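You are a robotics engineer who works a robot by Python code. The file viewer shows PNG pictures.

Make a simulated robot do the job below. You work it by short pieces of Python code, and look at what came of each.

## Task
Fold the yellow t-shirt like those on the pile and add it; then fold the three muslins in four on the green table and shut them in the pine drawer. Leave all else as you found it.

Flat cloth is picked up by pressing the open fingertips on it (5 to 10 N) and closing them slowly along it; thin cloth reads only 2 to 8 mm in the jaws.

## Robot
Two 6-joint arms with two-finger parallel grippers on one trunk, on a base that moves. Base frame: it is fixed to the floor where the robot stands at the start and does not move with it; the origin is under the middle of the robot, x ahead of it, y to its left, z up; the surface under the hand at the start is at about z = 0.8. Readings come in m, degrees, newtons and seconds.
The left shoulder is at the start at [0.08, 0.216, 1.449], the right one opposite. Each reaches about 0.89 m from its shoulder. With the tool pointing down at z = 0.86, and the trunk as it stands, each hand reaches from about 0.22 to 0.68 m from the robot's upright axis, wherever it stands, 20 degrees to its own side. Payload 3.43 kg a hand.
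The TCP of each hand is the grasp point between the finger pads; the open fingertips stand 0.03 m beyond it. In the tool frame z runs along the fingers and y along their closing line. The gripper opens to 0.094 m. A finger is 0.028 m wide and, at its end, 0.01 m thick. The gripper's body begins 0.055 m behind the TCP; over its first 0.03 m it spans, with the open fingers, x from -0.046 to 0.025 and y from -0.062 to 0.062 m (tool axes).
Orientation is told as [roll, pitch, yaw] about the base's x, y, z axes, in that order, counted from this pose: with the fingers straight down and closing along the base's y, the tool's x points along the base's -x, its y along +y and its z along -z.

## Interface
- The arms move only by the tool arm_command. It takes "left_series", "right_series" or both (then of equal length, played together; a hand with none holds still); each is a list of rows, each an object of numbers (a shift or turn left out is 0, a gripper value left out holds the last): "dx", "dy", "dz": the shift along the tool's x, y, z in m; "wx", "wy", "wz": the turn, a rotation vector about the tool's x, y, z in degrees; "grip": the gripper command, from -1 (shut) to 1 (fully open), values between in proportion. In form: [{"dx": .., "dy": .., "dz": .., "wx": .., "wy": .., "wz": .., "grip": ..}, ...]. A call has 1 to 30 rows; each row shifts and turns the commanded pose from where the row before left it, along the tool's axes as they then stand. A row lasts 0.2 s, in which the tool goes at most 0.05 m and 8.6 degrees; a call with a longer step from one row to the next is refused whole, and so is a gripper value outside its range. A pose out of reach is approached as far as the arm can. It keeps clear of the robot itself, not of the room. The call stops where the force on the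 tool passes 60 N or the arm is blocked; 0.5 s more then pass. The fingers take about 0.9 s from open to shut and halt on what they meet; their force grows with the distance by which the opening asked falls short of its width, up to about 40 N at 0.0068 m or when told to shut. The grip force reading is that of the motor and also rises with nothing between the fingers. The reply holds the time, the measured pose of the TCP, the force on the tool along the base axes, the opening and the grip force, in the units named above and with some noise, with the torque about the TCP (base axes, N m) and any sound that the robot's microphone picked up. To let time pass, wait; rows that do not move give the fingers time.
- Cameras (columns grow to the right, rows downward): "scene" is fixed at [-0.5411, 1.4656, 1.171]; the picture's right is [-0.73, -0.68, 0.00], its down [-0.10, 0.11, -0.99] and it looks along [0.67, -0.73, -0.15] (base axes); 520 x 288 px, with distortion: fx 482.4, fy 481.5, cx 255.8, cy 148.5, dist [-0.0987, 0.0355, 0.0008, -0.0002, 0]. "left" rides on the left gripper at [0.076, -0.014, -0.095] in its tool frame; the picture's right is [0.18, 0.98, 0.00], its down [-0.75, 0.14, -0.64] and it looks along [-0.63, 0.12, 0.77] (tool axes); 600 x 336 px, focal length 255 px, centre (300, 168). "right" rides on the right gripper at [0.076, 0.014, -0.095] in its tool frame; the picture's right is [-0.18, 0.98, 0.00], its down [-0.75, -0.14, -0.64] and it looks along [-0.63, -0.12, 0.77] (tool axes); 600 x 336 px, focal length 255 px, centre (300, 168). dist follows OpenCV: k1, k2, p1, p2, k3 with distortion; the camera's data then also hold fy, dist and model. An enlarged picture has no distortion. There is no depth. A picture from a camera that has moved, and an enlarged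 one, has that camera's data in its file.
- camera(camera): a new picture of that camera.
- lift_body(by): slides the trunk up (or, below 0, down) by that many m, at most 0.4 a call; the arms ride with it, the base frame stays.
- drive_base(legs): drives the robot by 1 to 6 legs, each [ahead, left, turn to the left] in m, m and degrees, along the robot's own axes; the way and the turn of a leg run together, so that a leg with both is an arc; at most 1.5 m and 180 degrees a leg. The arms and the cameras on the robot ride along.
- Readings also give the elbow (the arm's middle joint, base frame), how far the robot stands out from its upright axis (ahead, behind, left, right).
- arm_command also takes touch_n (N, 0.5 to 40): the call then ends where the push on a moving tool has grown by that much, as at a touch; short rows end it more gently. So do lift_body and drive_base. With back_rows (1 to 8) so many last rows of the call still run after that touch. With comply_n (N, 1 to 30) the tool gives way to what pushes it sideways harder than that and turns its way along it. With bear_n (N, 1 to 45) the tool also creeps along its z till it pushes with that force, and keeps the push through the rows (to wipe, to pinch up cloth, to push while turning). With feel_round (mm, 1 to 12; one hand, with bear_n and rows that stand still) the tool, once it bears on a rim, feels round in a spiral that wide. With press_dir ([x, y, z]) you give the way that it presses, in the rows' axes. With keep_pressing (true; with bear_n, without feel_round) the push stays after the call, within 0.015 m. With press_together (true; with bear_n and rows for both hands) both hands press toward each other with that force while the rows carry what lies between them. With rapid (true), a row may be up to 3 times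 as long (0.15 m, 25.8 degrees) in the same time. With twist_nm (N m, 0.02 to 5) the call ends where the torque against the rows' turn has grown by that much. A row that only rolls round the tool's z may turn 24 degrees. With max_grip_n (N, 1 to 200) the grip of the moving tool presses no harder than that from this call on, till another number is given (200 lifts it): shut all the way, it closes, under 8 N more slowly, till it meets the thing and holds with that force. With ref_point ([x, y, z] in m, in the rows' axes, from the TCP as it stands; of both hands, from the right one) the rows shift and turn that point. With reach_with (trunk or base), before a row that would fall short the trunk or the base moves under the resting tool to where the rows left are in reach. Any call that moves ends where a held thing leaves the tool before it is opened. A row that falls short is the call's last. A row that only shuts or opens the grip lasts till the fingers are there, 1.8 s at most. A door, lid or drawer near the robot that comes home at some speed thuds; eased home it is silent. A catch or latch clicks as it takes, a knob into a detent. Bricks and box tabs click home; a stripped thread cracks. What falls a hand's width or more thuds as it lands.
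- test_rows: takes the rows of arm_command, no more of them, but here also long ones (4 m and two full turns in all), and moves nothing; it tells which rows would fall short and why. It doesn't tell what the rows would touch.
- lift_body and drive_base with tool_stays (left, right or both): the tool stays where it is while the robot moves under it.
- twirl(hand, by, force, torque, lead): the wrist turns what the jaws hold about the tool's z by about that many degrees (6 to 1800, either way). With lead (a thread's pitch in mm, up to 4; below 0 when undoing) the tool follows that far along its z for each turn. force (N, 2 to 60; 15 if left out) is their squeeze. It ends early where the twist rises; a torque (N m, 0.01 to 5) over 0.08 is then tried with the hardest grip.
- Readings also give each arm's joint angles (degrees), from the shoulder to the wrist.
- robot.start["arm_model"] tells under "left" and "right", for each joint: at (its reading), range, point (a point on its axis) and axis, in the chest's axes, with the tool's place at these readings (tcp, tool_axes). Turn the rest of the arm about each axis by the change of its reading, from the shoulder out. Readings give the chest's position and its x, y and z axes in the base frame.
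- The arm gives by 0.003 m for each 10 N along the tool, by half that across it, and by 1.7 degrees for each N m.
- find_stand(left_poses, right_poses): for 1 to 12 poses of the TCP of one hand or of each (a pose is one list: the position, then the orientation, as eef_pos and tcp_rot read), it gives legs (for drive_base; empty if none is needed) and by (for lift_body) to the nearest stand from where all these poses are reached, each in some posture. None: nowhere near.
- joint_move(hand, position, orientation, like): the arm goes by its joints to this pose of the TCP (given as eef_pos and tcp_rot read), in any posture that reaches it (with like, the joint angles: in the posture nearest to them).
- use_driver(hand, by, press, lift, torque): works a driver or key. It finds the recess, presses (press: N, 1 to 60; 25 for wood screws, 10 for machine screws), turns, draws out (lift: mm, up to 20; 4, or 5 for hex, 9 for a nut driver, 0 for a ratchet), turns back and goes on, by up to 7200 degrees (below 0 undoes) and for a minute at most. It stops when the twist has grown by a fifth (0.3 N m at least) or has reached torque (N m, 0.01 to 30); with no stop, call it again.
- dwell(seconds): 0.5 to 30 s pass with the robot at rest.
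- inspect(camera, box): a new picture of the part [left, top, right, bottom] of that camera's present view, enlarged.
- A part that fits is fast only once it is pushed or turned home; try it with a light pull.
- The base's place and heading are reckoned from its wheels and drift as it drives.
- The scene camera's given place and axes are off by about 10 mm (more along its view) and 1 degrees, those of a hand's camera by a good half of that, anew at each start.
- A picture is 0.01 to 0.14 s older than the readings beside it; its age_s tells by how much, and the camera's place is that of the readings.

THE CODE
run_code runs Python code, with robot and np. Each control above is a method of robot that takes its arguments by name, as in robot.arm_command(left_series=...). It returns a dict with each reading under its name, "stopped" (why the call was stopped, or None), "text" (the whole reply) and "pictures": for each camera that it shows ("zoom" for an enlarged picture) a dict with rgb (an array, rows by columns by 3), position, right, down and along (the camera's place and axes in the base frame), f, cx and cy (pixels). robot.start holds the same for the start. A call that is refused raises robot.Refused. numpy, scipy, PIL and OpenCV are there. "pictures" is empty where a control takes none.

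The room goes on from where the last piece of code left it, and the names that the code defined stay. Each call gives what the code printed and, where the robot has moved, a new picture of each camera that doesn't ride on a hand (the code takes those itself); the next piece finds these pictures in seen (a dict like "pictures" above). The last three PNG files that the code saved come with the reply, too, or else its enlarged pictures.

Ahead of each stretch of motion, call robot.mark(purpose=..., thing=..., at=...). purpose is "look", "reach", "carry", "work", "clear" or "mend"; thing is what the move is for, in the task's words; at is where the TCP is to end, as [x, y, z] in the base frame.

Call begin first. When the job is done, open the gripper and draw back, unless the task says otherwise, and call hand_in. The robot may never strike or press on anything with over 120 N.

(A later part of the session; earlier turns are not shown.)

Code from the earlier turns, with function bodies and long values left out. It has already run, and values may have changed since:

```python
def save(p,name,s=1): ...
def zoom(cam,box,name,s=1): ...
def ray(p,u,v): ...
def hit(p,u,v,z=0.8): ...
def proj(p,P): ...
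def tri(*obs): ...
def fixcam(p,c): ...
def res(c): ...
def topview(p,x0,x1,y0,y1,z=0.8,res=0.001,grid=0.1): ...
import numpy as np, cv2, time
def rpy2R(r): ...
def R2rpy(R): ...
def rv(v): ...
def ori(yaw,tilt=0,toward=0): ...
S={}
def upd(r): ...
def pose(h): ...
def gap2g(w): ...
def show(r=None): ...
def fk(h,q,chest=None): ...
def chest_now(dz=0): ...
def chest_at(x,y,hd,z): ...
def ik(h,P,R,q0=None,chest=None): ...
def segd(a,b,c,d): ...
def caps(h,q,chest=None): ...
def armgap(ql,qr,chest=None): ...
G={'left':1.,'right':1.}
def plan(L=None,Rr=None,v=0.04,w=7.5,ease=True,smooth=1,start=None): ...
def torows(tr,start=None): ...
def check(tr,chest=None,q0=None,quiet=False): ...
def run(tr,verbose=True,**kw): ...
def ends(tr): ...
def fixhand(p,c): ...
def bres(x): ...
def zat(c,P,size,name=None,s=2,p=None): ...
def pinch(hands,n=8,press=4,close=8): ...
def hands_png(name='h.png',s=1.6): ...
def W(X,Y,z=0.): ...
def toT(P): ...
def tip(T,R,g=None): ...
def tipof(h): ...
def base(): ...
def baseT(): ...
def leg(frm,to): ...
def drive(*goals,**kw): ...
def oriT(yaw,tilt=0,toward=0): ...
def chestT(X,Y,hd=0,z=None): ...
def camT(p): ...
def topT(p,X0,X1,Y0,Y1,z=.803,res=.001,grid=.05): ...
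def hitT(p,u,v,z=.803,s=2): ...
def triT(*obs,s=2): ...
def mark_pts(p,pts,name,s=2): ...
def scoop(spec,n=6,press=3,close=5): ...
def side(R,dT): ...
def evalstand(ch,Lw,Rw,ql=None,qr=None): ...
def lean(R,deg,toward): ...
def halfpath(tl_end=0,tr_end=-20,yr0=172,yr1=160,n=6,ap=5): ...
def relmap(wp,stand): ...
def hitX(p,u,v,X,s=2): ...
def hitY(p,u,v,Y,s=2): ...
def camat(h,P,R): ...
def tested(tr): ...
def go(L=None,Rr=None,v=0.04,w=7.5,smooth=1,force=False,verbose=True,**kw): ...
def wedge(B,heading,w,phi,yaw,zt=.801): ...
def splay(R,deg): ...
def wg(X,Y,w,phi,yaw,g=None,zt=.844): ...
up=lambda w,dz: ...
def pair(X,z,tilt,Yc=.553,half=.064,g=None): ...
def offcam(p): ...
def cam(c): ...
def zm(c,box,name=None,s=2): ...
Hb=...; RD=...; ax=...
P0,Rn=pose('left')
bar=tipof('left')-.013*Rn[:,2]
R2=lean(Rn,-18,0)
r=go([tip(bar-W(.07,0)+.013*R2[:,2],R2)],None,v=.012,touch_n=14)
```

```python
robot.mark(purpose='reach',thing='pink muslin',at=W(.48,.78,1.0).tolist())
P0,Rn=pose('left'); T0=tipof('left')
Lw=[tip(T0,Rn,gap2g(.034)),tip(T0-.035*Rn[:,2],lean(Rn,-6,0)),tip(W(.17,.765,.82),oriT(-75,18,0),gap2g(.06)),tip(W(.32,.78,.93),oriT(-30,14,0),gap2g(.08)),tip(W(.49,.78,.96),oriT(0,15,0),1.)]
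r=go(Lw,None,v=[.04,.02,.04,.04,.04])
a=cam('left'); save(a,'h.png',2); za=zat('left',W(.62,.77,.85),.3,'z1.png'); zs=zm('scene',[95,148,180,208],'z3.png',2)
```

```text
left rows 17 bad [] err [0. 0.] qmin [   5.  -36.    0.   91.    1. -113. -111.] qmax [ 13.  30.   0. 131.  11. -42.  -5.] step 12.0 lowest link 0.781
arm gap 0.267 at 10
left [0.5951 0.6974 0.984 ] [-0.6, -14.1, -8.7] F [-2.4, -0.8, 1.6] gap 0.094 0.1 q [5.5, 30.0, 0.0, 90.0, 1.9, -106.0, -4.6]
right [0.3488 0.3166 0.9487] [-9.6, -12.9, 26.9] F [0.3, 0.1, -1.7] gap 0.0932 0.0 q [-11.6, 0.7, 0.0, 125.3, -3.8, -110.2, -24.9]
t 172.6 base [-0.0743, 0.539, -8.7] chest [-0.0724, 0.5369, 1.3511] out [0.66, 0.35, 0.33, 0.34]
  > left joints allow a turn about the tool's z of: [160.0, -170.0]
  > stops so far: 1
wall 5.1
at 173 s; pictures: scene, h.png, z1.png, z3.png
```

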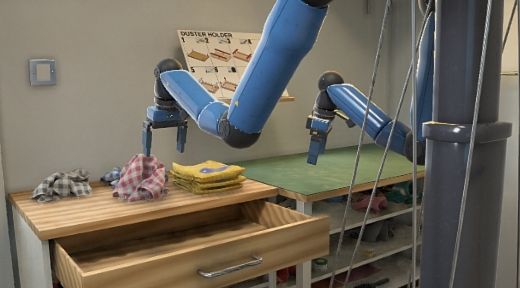

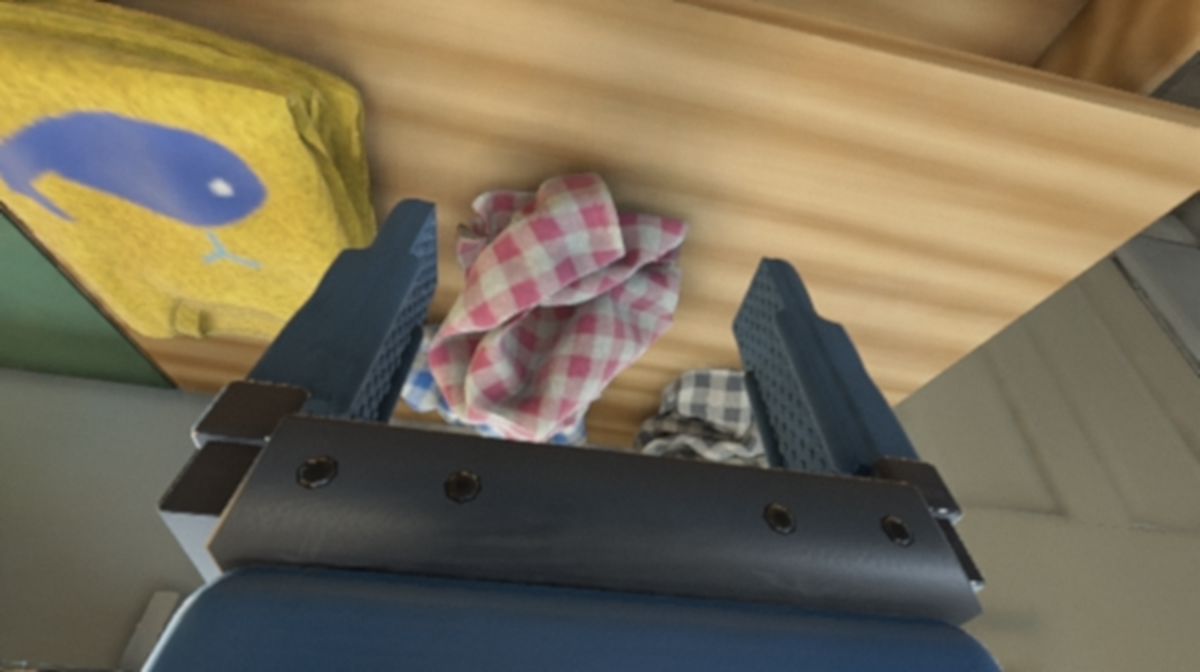

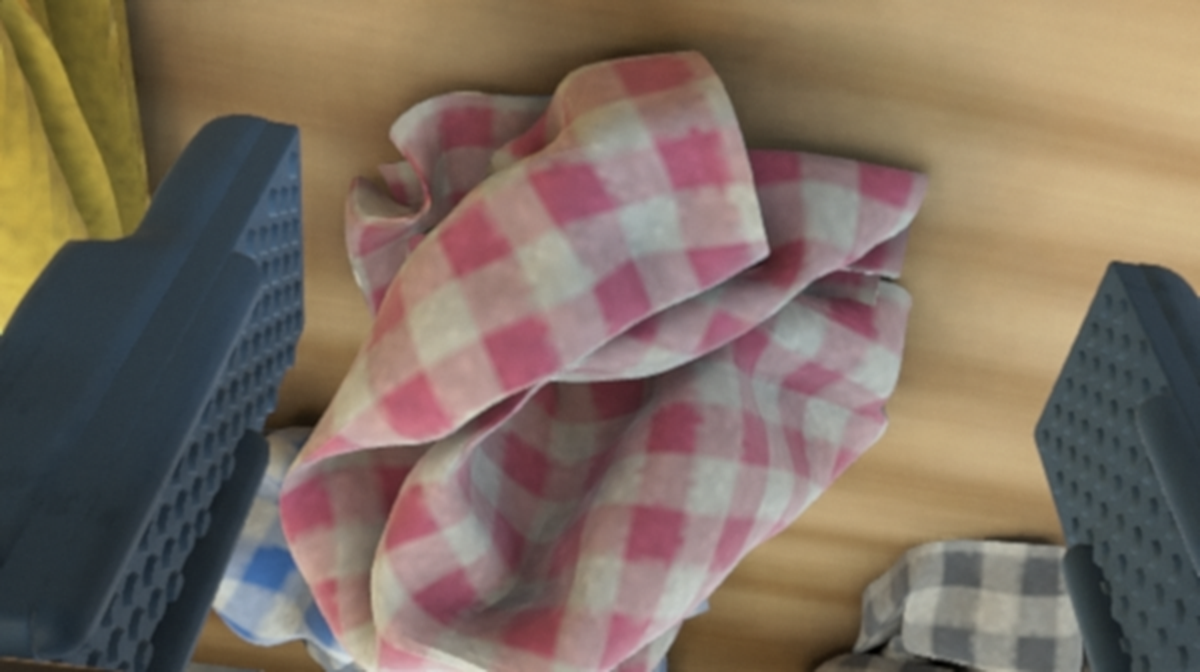

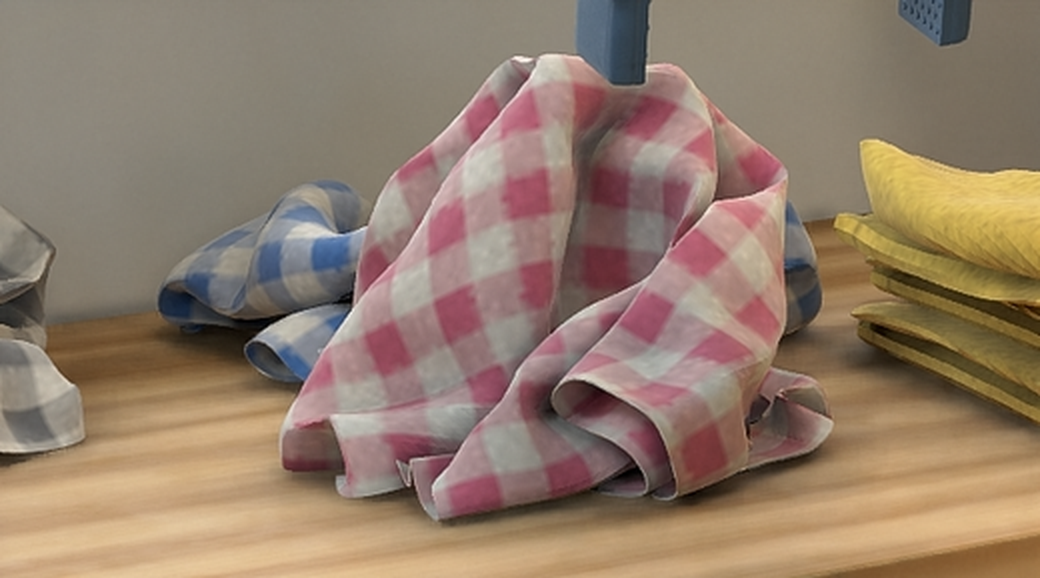

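```python
for n,o1,o2 in(('corner',(za,700,55),(zs,672,496)),('hem top',(za,768,255),(zs,562,380)),('e2',(za,575,75),(zs,748,465)),('tip',(za,927,178),(zs,437,520)),('ruffle',(za,455,93),(zs,832,425))): print(n,triT(o1,o2))
zc=zm('left',[262,75,342,120],'z1.png'); zd=zm('scene',[132,180,172,202],'z2.png')
```

```text
corner (array([0.5673, 0.7837, 0.8032]), array([0.0011, 0.0011]))
hem top (array([0.5942, 0.807 , 0.8389]), array([0.001, 0.001]))
e2 (array([0.5761, 0.7542, 0.807 ]), array([0.0004, 0.0004]))
tip (array([0.5945, 0.8495, 0.8005]), array([0.0015, 0.0015]))
ruffle (array([0.5794, 0.7251, 0.8153]), array([0.0018, 0.0018]))
at 173 s; pictures: z1.png, z2.png
```

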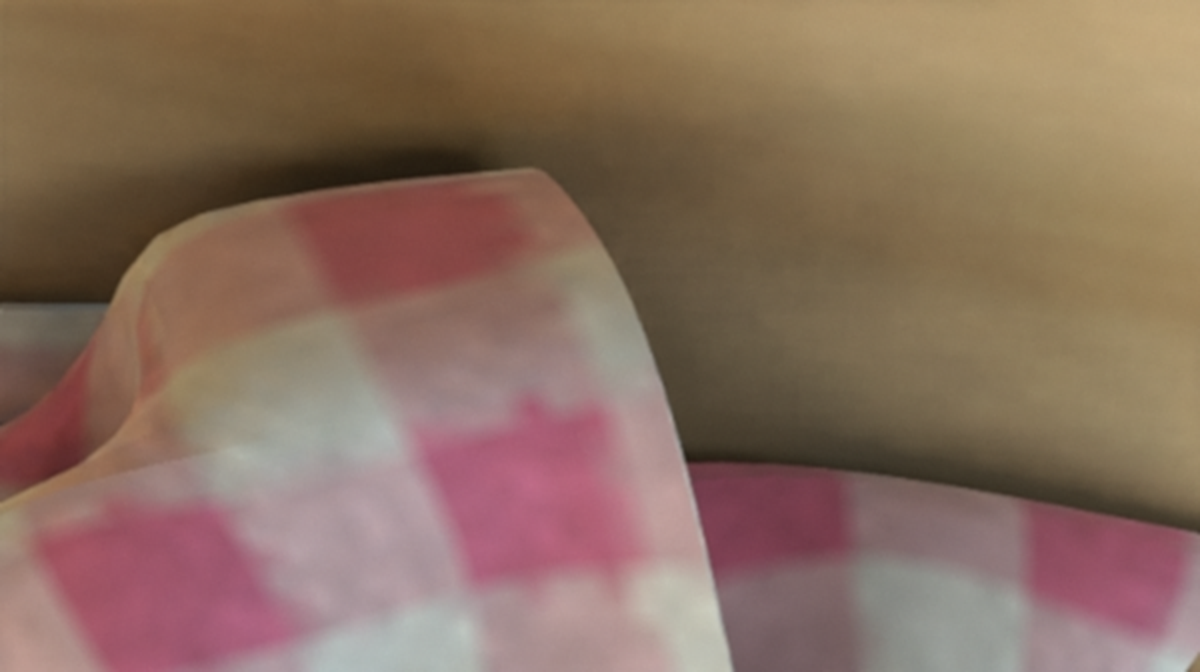

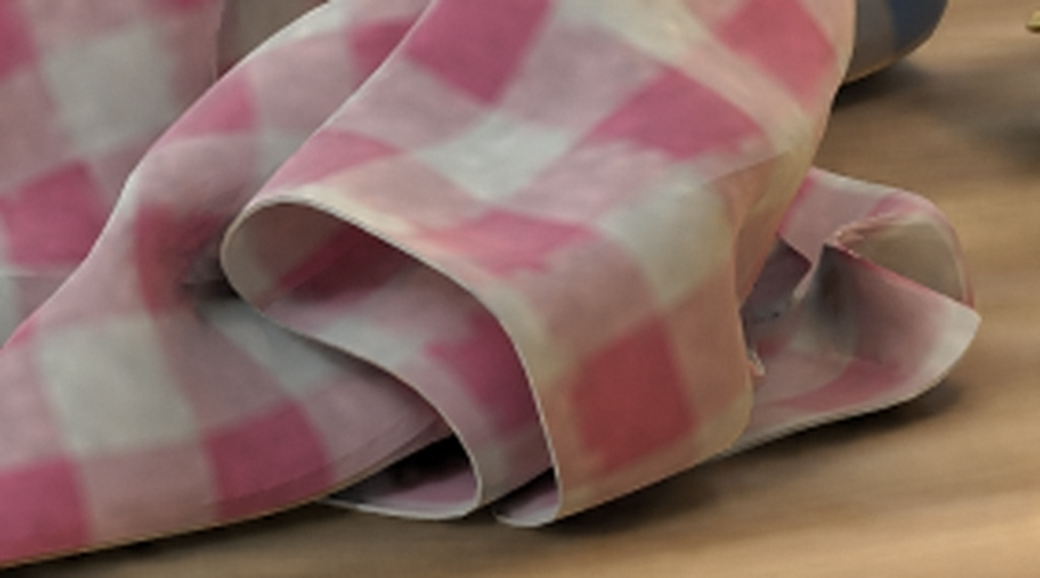

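```python
hd=19; w0=wedge((.541,.767),hd,.054,15,-90+hd,zt=.803)
robot.mark(purpose='reach',thing='pink muslin, corner',at=w0[0].tolist())
r=go([(w0[0]+W(-.015,0,.075),w0[1],w0[2]),w0],None,v=[.04,.018])
zm('scene',[120,160,190,202],'z2.png')
r=scoop({'left':side(w0[1],(-1,0))},n=5,press=3,close=6)
zm('left',[170,40,410,175],'z1.png'); zm('scene',[120,160,190,202],'z3.png');
```

```text
left rows 15 bad [] err [0. 0.] qmin [   2.   31.    0.   43.   -5. -104.  -73.] qmax [  5.  42.   0.  87.   1. -71. -12.] step 7.0 lowest link 0.905
arm gap 0.265 at 11
left [0.6699 0.6798 0.8419] [15.2, 0.0, -79.6] F [-1.4, -0.9, 0.4] gap 0.0542 0.0 q [2.3, 41.5, 0.0, 43.6, -4.7, -70.5, -71.9]
right [0.3487 0.3165 0.9487] [-9.6, -12.9, 26.9] F [0.4, 0.1, -1.7] gap 0.0932 0.0 q [-11.6, 0.7, 0.0, 125.3, -3.8, -110.2, -24.9]
t 176.0 base [-0.0743, 0.539, -8.7] chest [-0.0724, 0.5369, 1.3511] out [0.76, 0.35, 0.34, 0.34]
  > left joints allow a turn about the tool's z of: [100.0, -240.0]
  > stops so far: 1
wall 4.7
left [0.6513 0.6767 0.8317] [15.8, 0.0, -79.6] F [4.5, 2.5, 6.9] gap 0.002 22.4 q [1.7, 36.6, 0.0, 50.5, -4.9, -72.0, -71.4]
right [0.3487 0.3166 0.9486] [-9.6, -12.9, 26.9] F [0.3, 0.0, -1.9] gap 0.0932 0.0 q [-11.6, 0.7, 0.0, 125.3, -3.8, -110.2, -24.9]
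t 178.9 base [-0.0742, 0.5391, -8.7] chest [-0.0725, 0.537, 1.3512] out [0.73, 0.35, 0.33, 0.34]
  > left joints allow a turn about the tool's z of: [100.0, -240.0]
  > stops so far: 1
at 179 s; pictures: scene, z2.png, z1.png, z3.png
```

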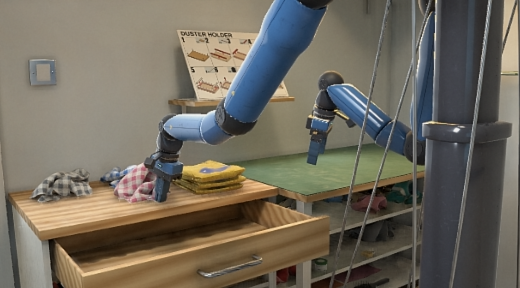

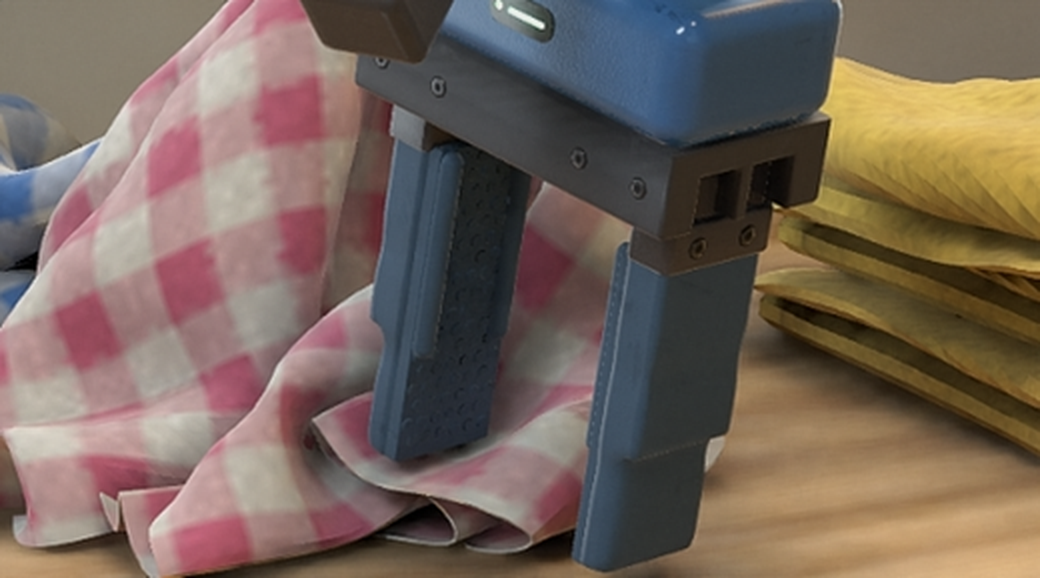

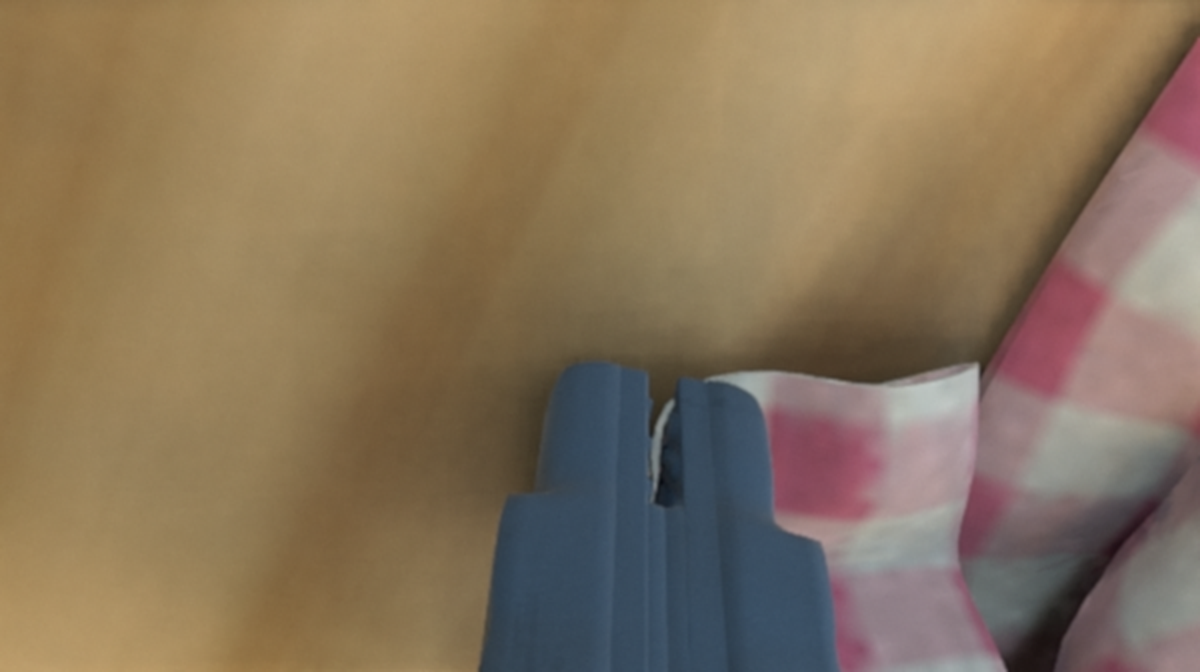

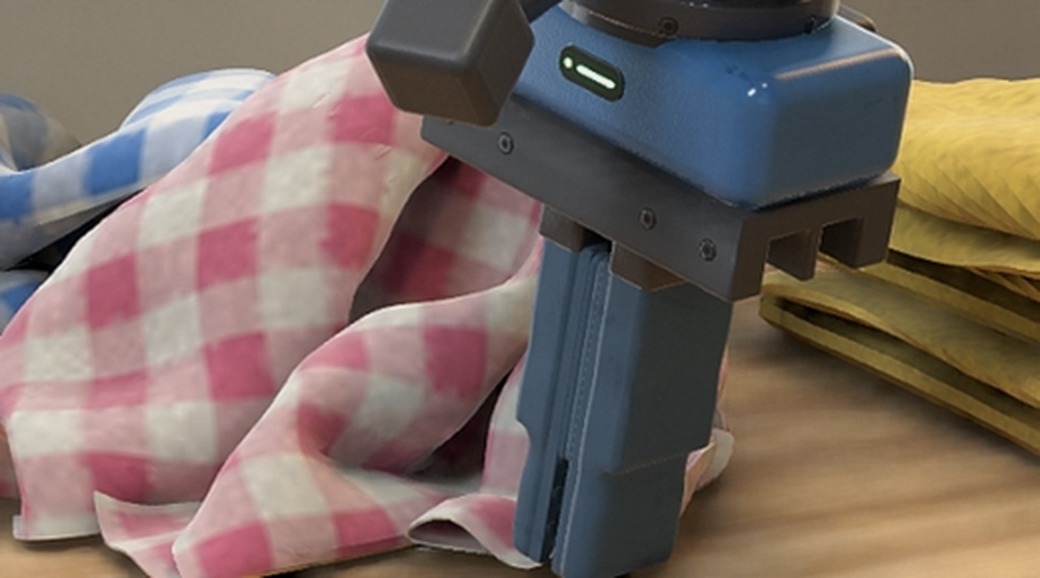

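```python
robot.mark(purpose='carry',thing='pink muslin, to the green table',at=W(.42,.75,1.3).tolist())
r=go([tip(W(.55,.775,.90),oriT(-72,20,10)),tip(W(.53,.78,1.02),oriT(-78,35,5)),tip(W(.47,.77,1.15),oriT(-85,58,0))],None,v=.035)
r=upd(robot.lift_body(by=.15)); show(r)
z=zat('scene',W(.47,.77,1.05),1.0,'z1.png')
```

```text
left rows 12 bad [] err [0. 0.] qmin [  2.  19.   0.  60.  -4. -93. -88.] qmax [  6.  35.   0. 131.   5. -77. -73.] step 8.0 lowest link 0.927
arm gap 0.261 at 0
left [0.5553 0.6938 1.1624] [57.3, -4.3, -95.9] F [-1.9, -1.6, -2.0] gap 0.002 22.9 q [5.9, 18.5, 0.0, 130.7, 4.8, -91.8, -87.8]
right [0.349  0.3166 0.9486] [-9.6, -12.9, 26.9] F [0.3, 0.2, -2.2] gap 0.0932 0.0 q [-11.6, 0.7, 0.0, 125.3, -3.8, -110.2, -24.9]
t 181.8 base [-0.0743, 0.5391, -8.7] chest [-0.0721, 0.537, 1.3511] out [0.63, 0.35, 0.35, 0.34]
  > left joints allow a turn about the tool's z of: [80.0, -260.0]
  > stops so far: 1
wall 21.6
left [0.5556 0.6942 1.3112] [57.3, -4.2, -95.9] F [-2.4, -1.7, -0.3] gap 0.002 22.6 q [6.0, 18.5, 0.0, 130.5, 4.8, -91.7, -87.9]
right [0.3486 0.3167 1.0981] [-9.6, -12.9, 26.9] F [0.1, -1.4, -2.3] gap 0.0932 0.1 q [-11.7, 0.7, 0.0, 125.3, -3.8, -110.2, -24.9]
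t 184.3 base [-0.0744, 0.539, -8.7] chest [-0.0722, 0.5369, 1.5009] out [0.63, 0.35, 0.35, 0.34]
  > stops so far: 1
at 185 s; pictures: scene, z1.png
```

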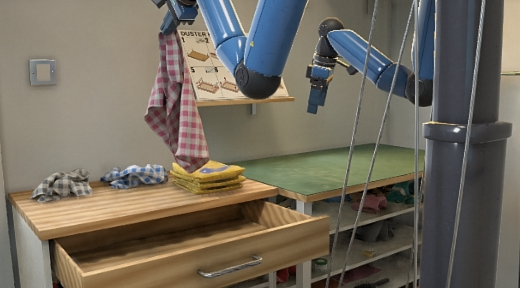

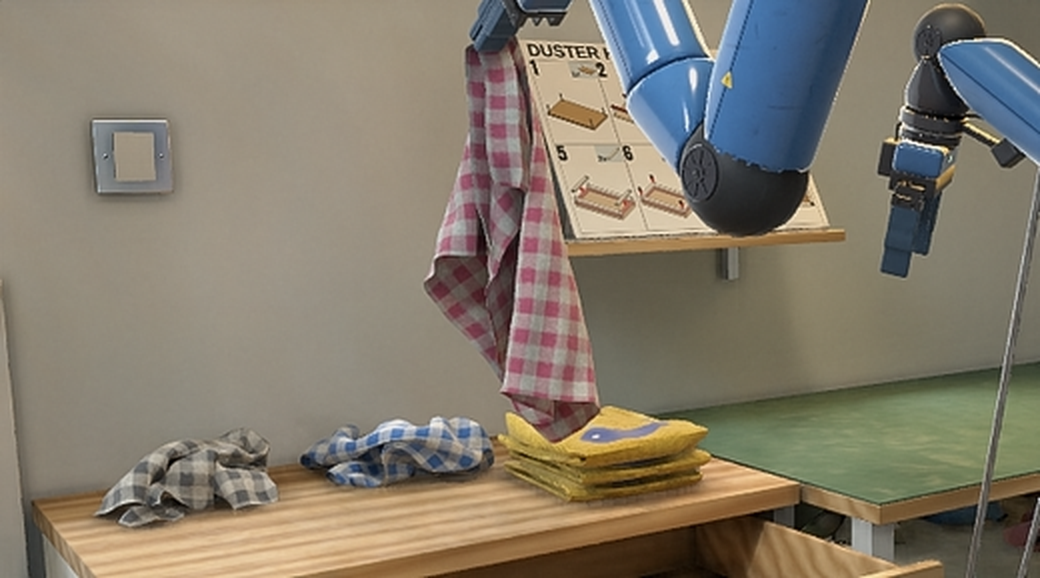

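```python
def tall(c,P,size,name,n=2,p=None,s=1.5):
    """n enlargements above each other around P; size = height in m"""
    p=p or cam(c); u,v=proj(p,np.array(P,float))[0]; H,Wd=p['rgb'].shape[:2]; d=(np.array(P)-p['position'])@p['along']
    hh=size/d*p['f']/n; w=hh*Wd/H; out=[]
    for i in range(n):
        t=np.clip(v+(i-n/2)*hh,0,H-hh); l=np.clip(u-w/2,0,Wd-w); out.append(zm(c,[l,t,l+w,t+hh]))
    q=dict(out[0]); Hh=out[0]['rgb'].shape[0]; full=np.zeros((Hh*n,out[0]['rgb'].shape[1],3),np.uint8)
    yy,xx=np.mgrid[0:full.shape[0],0:full.shape[1]].astype(np.float32)
    for o in out:
        mx=(xx+.5-q['cx'])/q['f']*o['f']+o['cx']-.5; my=(yy+.5-q['cy'])/q['f']*o['f']+o['cy']-.5
        m=(mx>-.6)&(my>-1.5)&(mx<o['rgb'].shape[1]-.4)&(my<o['rgb'].shape[0]+.5); w_=cv2.remap(np.asarray(o['rgb']).astype(np.uint8),mx,my,cv2.INTER_CUBIC,borderMode=cv2.BORDER_REPLICATE); full[m]=w_[m]
    q['rgb']=full; save(q,name,s); return q
zt_=tall('scene',W(.47,.77,1.08),.52,'z1.png',n=3); hands_png();
```

```text
at 187 s; pictures: z1.png, h.png
```

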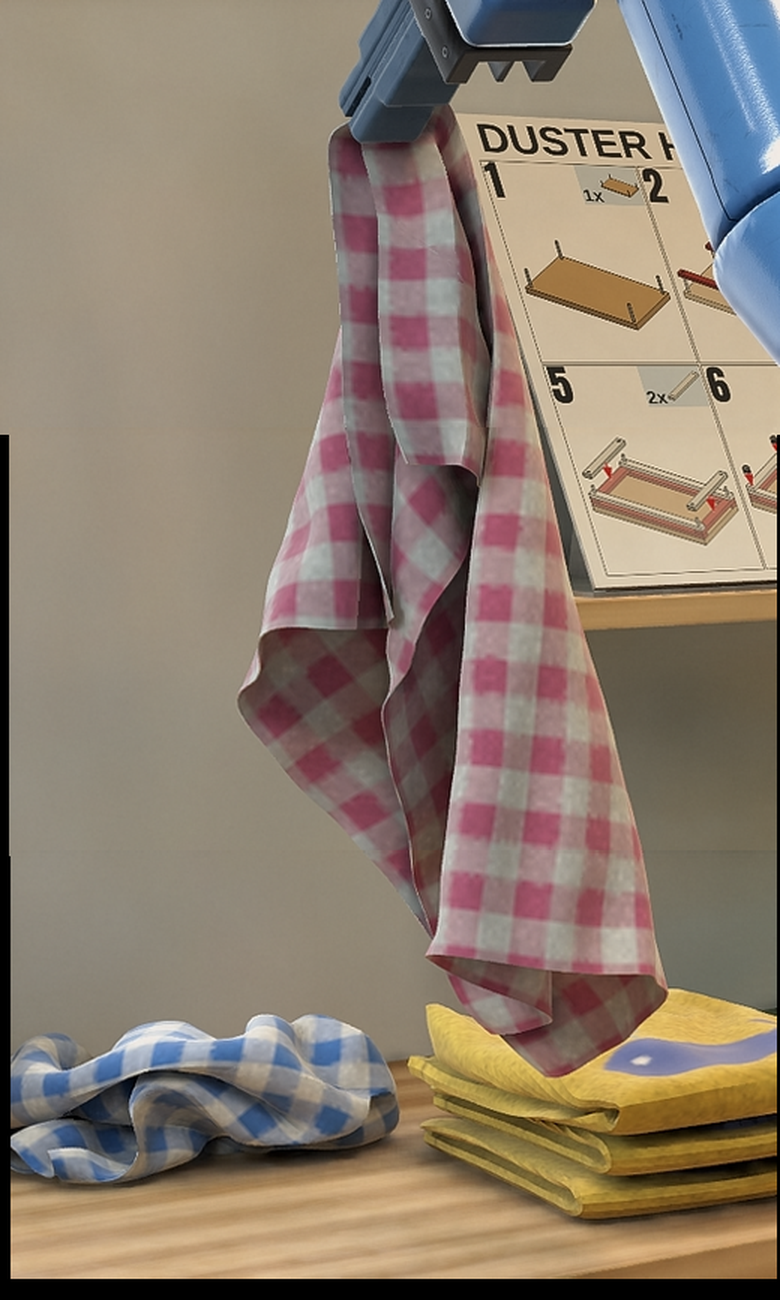

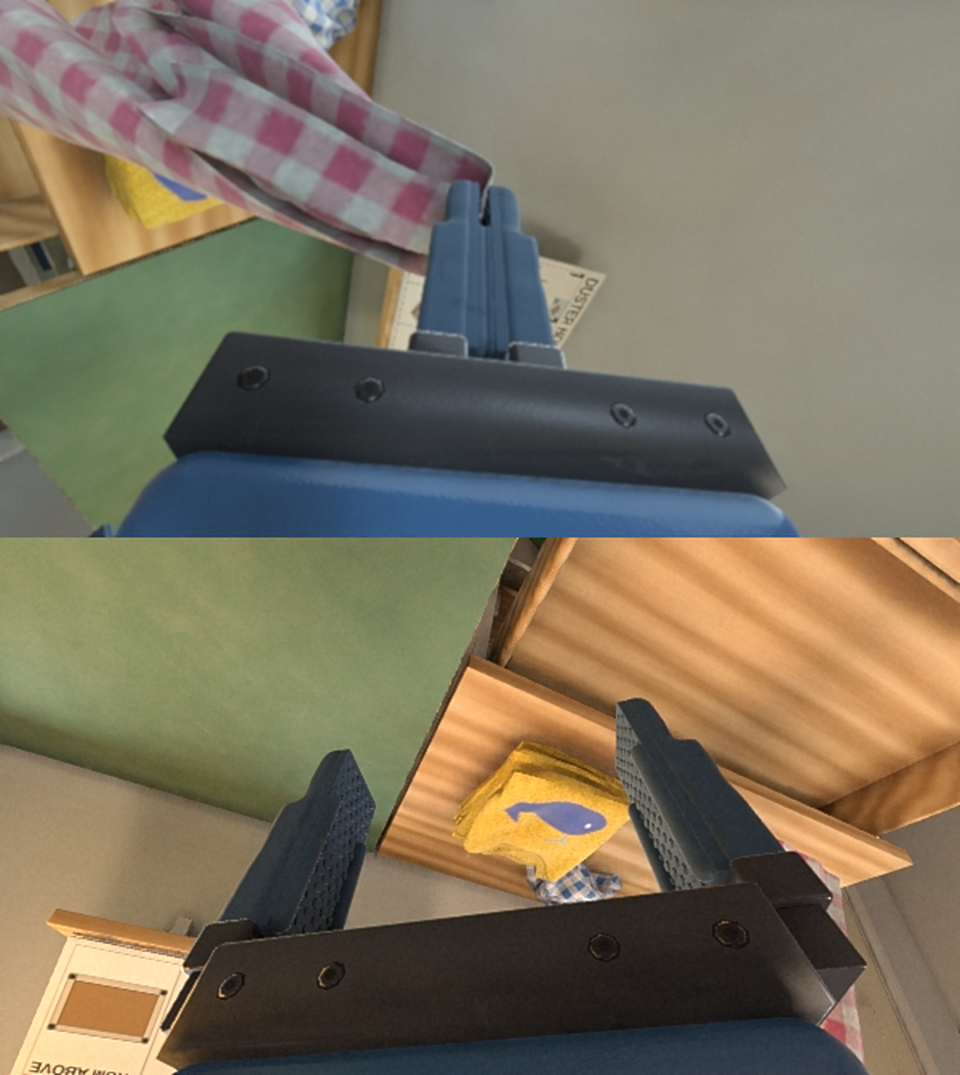

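```python
def hor(az,pitch=0,camup=True,roll=0):
    """fingers toward heading az (table frame), pitch below level; jaws close sideways, camera up"""
    R=oriT(az,90-pitch,az) if not camup else oriT(az,90-pitch,az)
    # yaw az, leaned forward: the camera side (tool x) then points down; turn it over for camera up
    return R@rv([0,0,(180 if camup else 0)+roll])
for cu in(True,False): print(cu,toT(hor(45,15,cu)[:,0]),toT(hor(45,15,cu)[:,2]))
ST=(-.10,-.10,0); ch=chestT(*ST)
for cu in(True,False):
  for az in(30,50,70):
    for q0 in([0,10,0,70,60,-40,0],[0,10,0,70,-60,-40,0],[0,10,0,70,120,-40,100],[0,10,0,70,-120,-40,-100],[0,0,0,70,0,30,0]):
        w=tip(W(.47,-.08,.97),hor(az,15,cu)); q,e,e2=ik('right',w[0],w[1],q0,ch)
        if e<1: print(cu,az,q.round())
```

```text
True [0.183  0.183  0.9659] [ 0.683   0.683  -0.2588]
False [-0.183  -0.183  -0.9659] [ 0.683   0.683  -0.2588]
True 30 [-23.  -3.   0.  80.  72.  -8. 106.]
True 30 [ -23.   -3.    0.   80. -108.    8.  -74.]
True 30 [-23.  -3.   0.  80.  72.  -8. 106.]
True 30 [ -23.   -3.    0.   80. -108.    8.  -74.]
True 30 [-23.  -3.   0.  80.  72.  -8. 106.]
True 50 [-10.   2.   0.  75.  83. -39.  87.]
True 50 [-10.   2.   0.  75. -97.  39. -93.]
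True 50 [-10.   2.   0.  75.  83. -39.  87.]
True 50 [-10.   2.   0.  75. -97.  39. -93.]
True 50 [-10.   2.   0.  75.  83. -39.  87.]
True 70 [ -3.  13.   0.  60.  81. -64.  79.]
True 70 [  -3.   13.    0.   60.  -99.   64. -101.]
True 70 [ -3.  13.   0.  60.  81. -64.  79.]
True 70 [  -3.   13.    0.   60.  -99.   64. -101.]
True 70 [ -3.  13.   0.  60.  81. -64.  79.]
False 30 [-23.  -3.   0.  80.  72.  -7. -74.]
False 30 [-23.  -3.   0.  80.  72.  -7. -74.]
False 30 [ -23.   -3.    0.   80. -108.    8.  106.]
False 50 [-10.   2.   0.  75.  83. -39. -93.]
False 50 [-10.   2.   0.  75.  83. -39. -93.]
False 50 [-10.   2.   0.  75. -97.  39.  87.]
False 70 [  -3.   13.    0.   60.   81.  -64. -101.]
False 70 [  -3.   13.    0.   60.   81.  -64. -101.]
False 70 [ -3.  13.   0.  60. -99.  64.  79.]
at 187 s; pictures: none, as the robot has not moved
```

```python
hl=tip(W(.48,-.05,1.40),oriT(-105,72,-15)); hr=tip(W(.365,-.19,1.01),hor(50,15,False),gap2g(.07))
r=go([relmap(hl,ST)],[relmap(hr,ST)],v=.035)
r=drive(ST)
r=upd(robot.dwell(seconds=1.5))
zt_=tall('scene',W(.48,-.05,1.17),.55,'z1.png',n=3); a,b=hands_png()
```

```text
left rows 10 bad [] err [0. 0.] qmin [-20.  18.   0. 133.  -5. -92. -88.] qmax [  3.  22.   0. 141.   4. -91. -87.] step 3.0 lowest link 1.113
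right rows 10 bad [] err [0. 0.] qmin [  -9.  -18.    0.  100.    2. -102.  -89.] qmax [ 11.  -3.   0. 127.  76. -60. -26.] step 12.0 lowest link 1.004
arm gap 0.257 at 9
left [0.4795 0.5123 1.4109] [71.9, -0.2, -113.9] F [-2.3, -2.3, -2.0] gap 0.002 22.2 q [-20.3, 22.6, 0.0, 140.9, -4.9, -91.6, -88.4]
right [0.3505 0.3599 1.018 ] [-0.8, -75.0, 41.7] F [-0.1, 0.3, 0.2] gap 0.071 0.1 q [10.7, -16.9, 0.0, 100.5, 76.4, -59.9, -89.0]
t 189.1 base [-0.0743, 0.539, -8.7] chest [-0.0722, 0.5369, 1.5009] out [0.58, 0.35, 0.33, 0.34]
  > left joints allow a turn about the tool's z of: [80.0, -260.0]
  > right joints allow a turn about the tool's z of: [260.0, -80.0]
  > stops so far: 1
wall 8.8
left [ 0.4314 -0.1194  1.4105] [72.0, -0.3, -114.5] F [-1.3, -2.9, -1.3] gap 0.002 22.2 q [-20.2, 22.6, 0.0, 140.8, -4.8, -91.4, -88.3]
right [ 0.3001 -0.2709  1.0187] [-1.0, -74.9, 41.3] F [0.0, 1.4, -0.3] gap 0.071 0.0 q [10.7, -17.0, 0.0, 100.7, 76.2, -59.9, -88.8]
t 193.4 base [-0.1203, -0.0934, -9.4] chest [-0.1206, -0.0895, 1.5009] out [0.58, 0.36, 0.36, 0.37]
  > stops so far: 1
baseT [-0.1048 -0.1105 -0.7   ]
at 197 s; pictures: scene, z1.png, h.png
```

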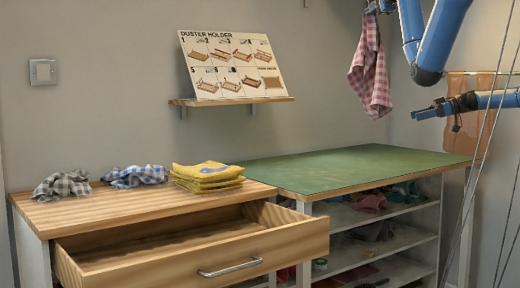

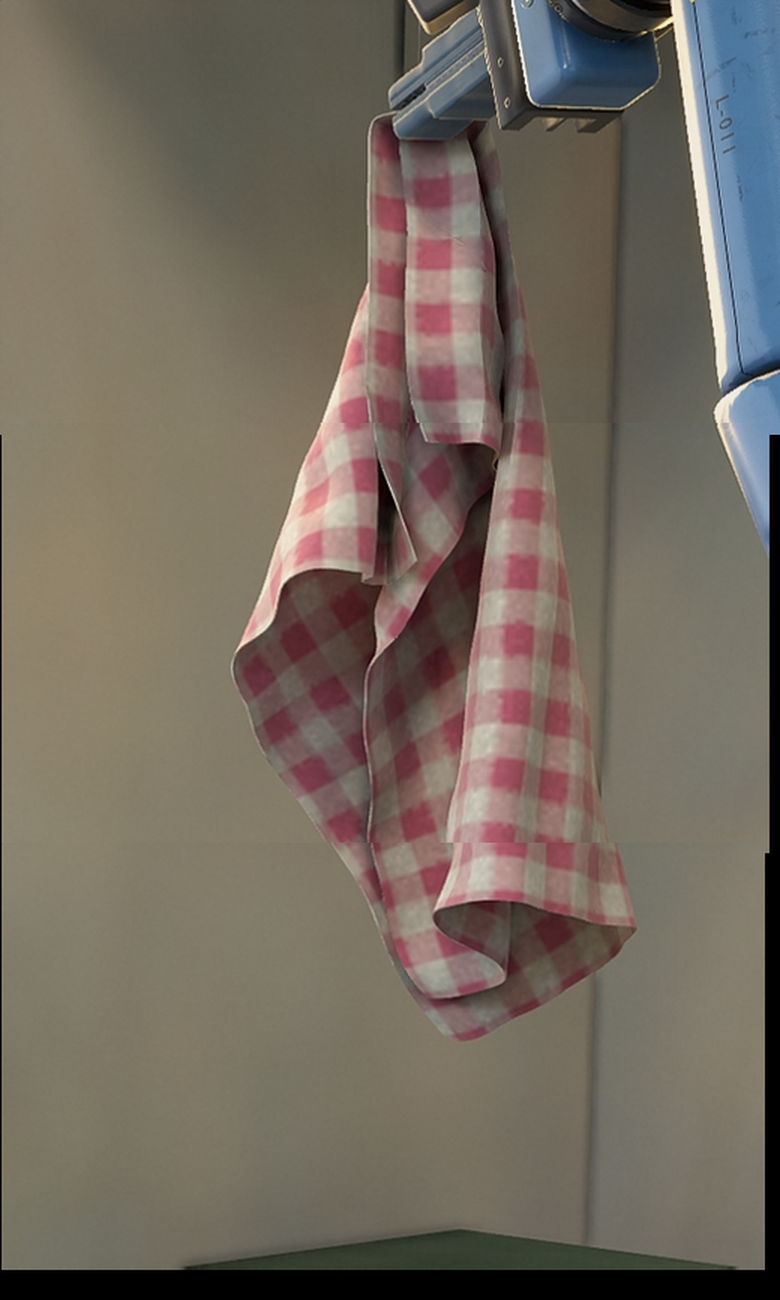

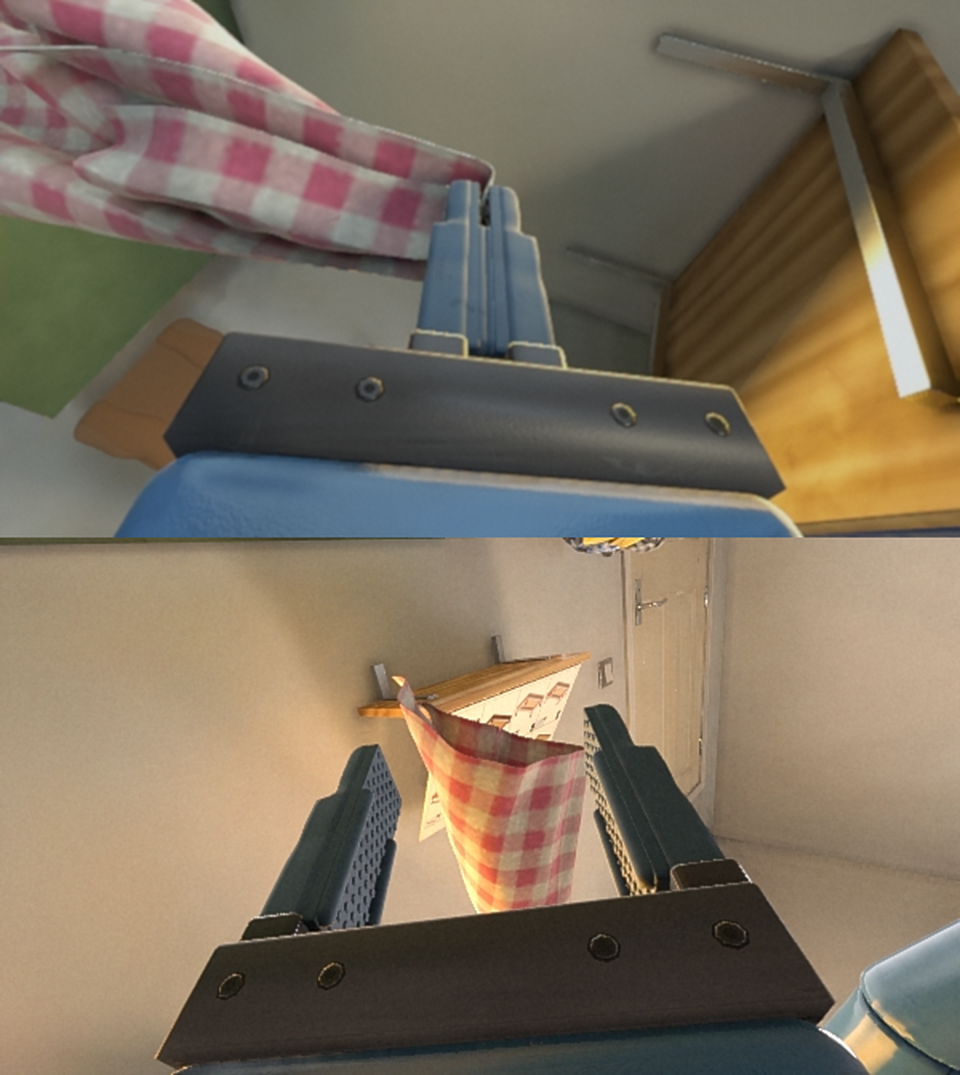

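```python
print('upper shelf',hitX(a,660,42,.947,1.6),hitX(a,845,90,.947,1.6),hitX(a,905,32,.947,1.6)); zz=hitX(a,845,90,.947,1.6)[2]; print(hitT(a,935,392,zz,1.6),hitT(a,958,525,zz,1.6))
time.sleep(2)
zs=zat('scene',W(.48,-.06,1.0),.3,'z1.png'); zr=zm('right',[210,60,390,160],'z2.png'); zs2=zat('scene',W(.48,-.06,1.0),.3,'z3.png')
```

```text
upper shelf [ 0.947  -0.1803  1.4802] [ 0.947  -0.1784  1.6994] [ 0.947  -0.1115  1.706 ]
[ 0.5634 -0.1842  1.6994] [ 0.4853 -0.1939  1.6994]
at 197 s; pictures: z1.png, z2.png, z3.png
```

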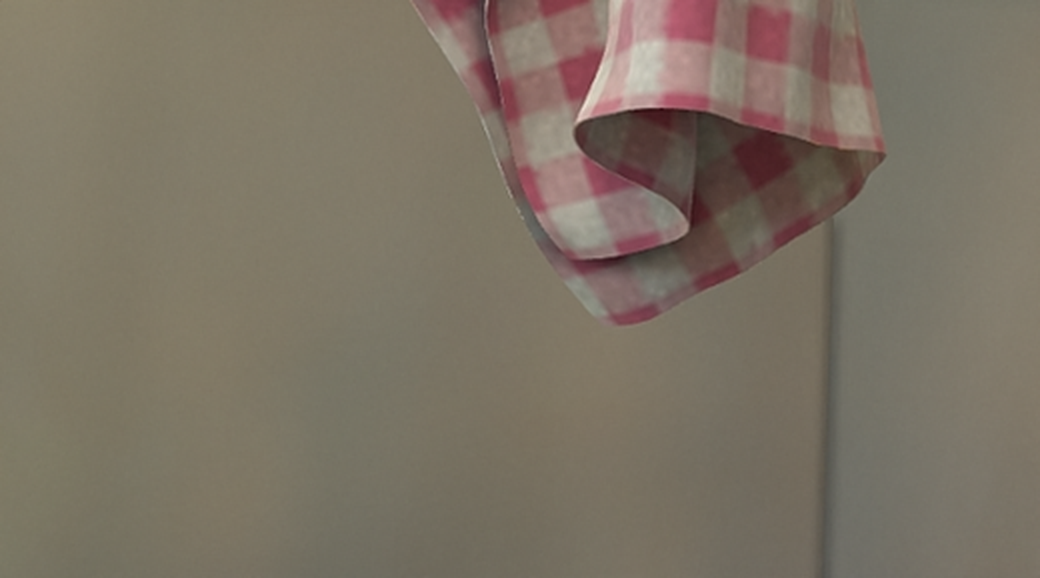

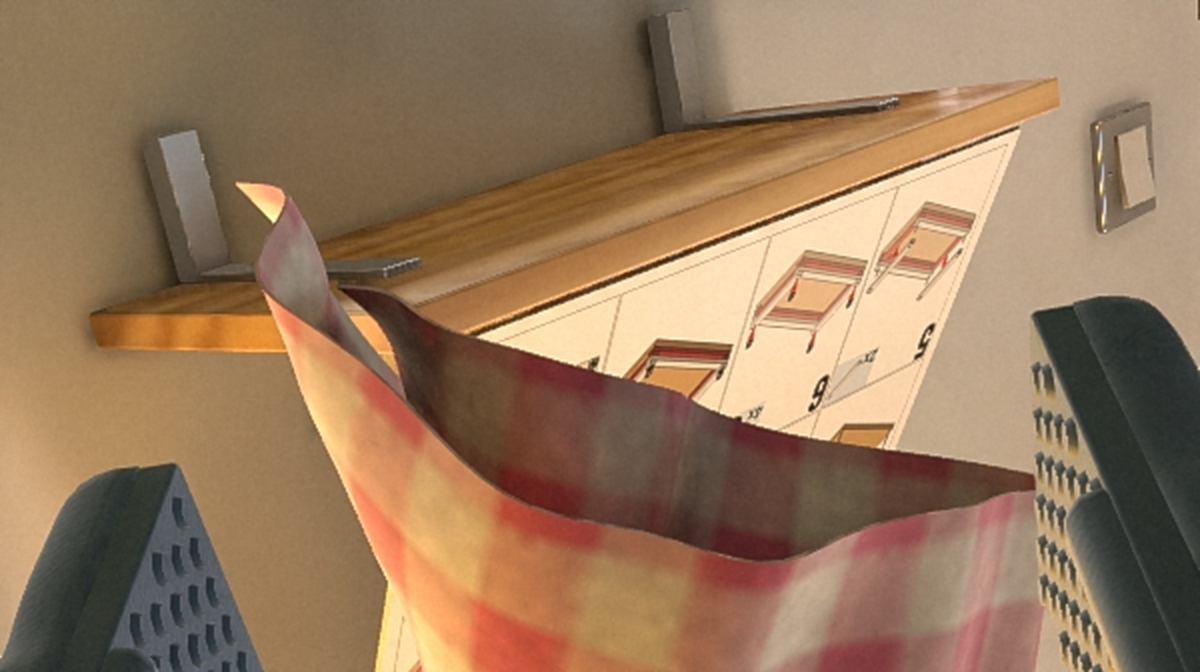

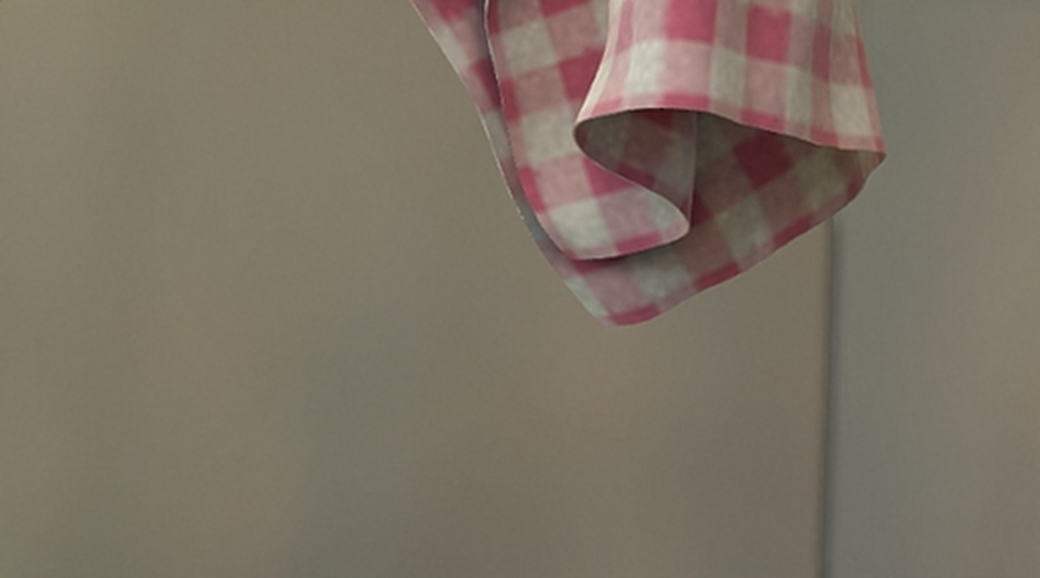

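```python
def fingers(h):
    P,R=pose(h); w=S[h+'_finger_gap']/2
    return [P+R@np.array([x,s*y,.032]) for s in(-1,1) for x in(-.01,.01) for y in(w,w+.01)]
zf=zat('scene',tipof('right'),.2); mark_pts(zf,fingers('right'),'z1.png')
print(triT((zr,262,186),(zs,620,323)),triT((zr,345,288),(zs,585,258)),triT((zr,780,560),(zs,885,155)),triT((zr,690,398),(zs,688,230)))
print(toT(tipof('right')))
```

```text
(array([ 0.502 , -0.1306,  0.9877]), array([0.0004, 0.0004])) (array([ 0.5047, -0.117 ,  1.0082]), array([0.0004, 0.0004])) (array([ 0.4039, -0.1279,  1.044 ]), array([0.001, 0.001])) (array([ 0.4465, -0.0952,  1.0267]), array([0.0061, 0.0061]))
[ 0.3568 -0.2024  1.0105]
at 197 s; pictures: z1.png
```

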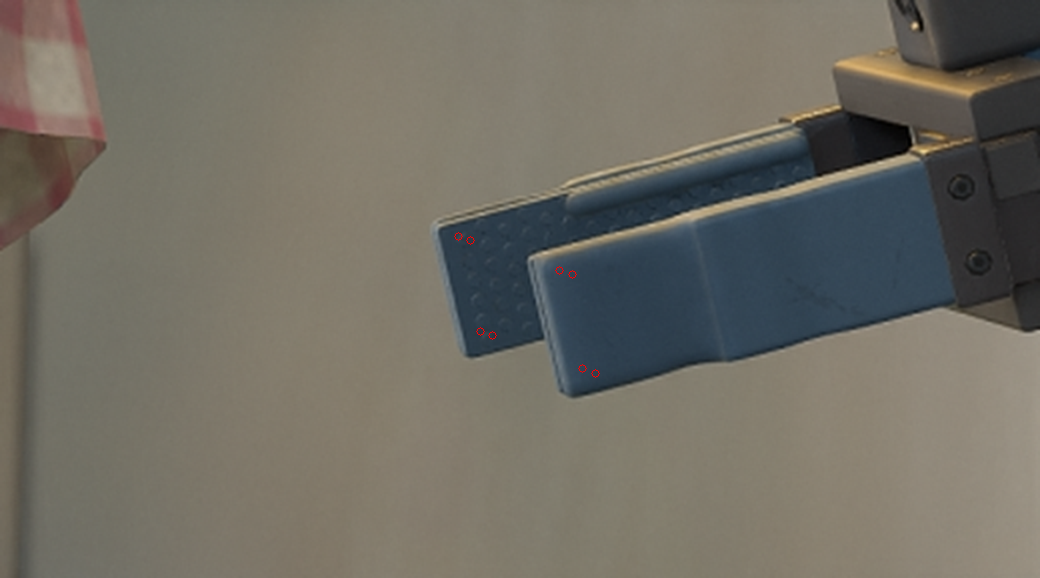

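```python
OFF=np.array([.010,-.001,0.])
C=np.array([.499,-.134,.9905]); az=48; Rg=hor(az,4,False); dT=toT(Rg[:,2])
T1=C+.017*dT
robot.mark(purpose='reach',thing='pink muslin, lowest corner',at=W(*C).tolist())
r=go(None,[tip(W(*(T1-.075*dT+[0,0,-.02])),Rg,gap2g(.06)),tip(W(*(T1+[0,0,-.016])),Rg),tip(W(*T1),Rg)],v=[.04,.025,.012])
zs=zat('scene',W(*C),.2,'z1.png'); zr=zm('right',[210,60,390,160],'z2.png')
```

```text
right rows 9 bad [] err [0. 0.] qmin [  -5.  -12.    0.   57.   83.  -56. -118.] qmax [  8.  10.   0.  92. 107. -45. -95.] step 10.0 lowest link 0.94
arm gap 0.257 at 7
left [ 0.4315 -0.1217  1.4104] [71.9, -0.2, -114.5] F [-1.8, -1.9, -1.2] gap 0.002 23.0 q [-20.2, 22.5, 0.0, 140.8, -4.8, -91.4, -88.3]
right [ 0.4632 -0.2158  0.9918] [-0.5, -85.8, 39.9] F [-1.1, 2.3, -1.7] gap 0.0601 0.0 q [-5.3, 9.7, 0.0, 60.4, 104.5, -45.2, -114.2]
t 199.4 base [-0.1204, -0.0936, -9.4] chest [-0.1205, -0.0918, 1.5009] out [0.65, 0.36, 0.36, 0.37]
  > right joints allow a turn about the tool's z of: [280.0, -50.0]
  > stops so far: 1
wall 4.8
at 200 s; pictures: scene, z1.png, z2.png
```

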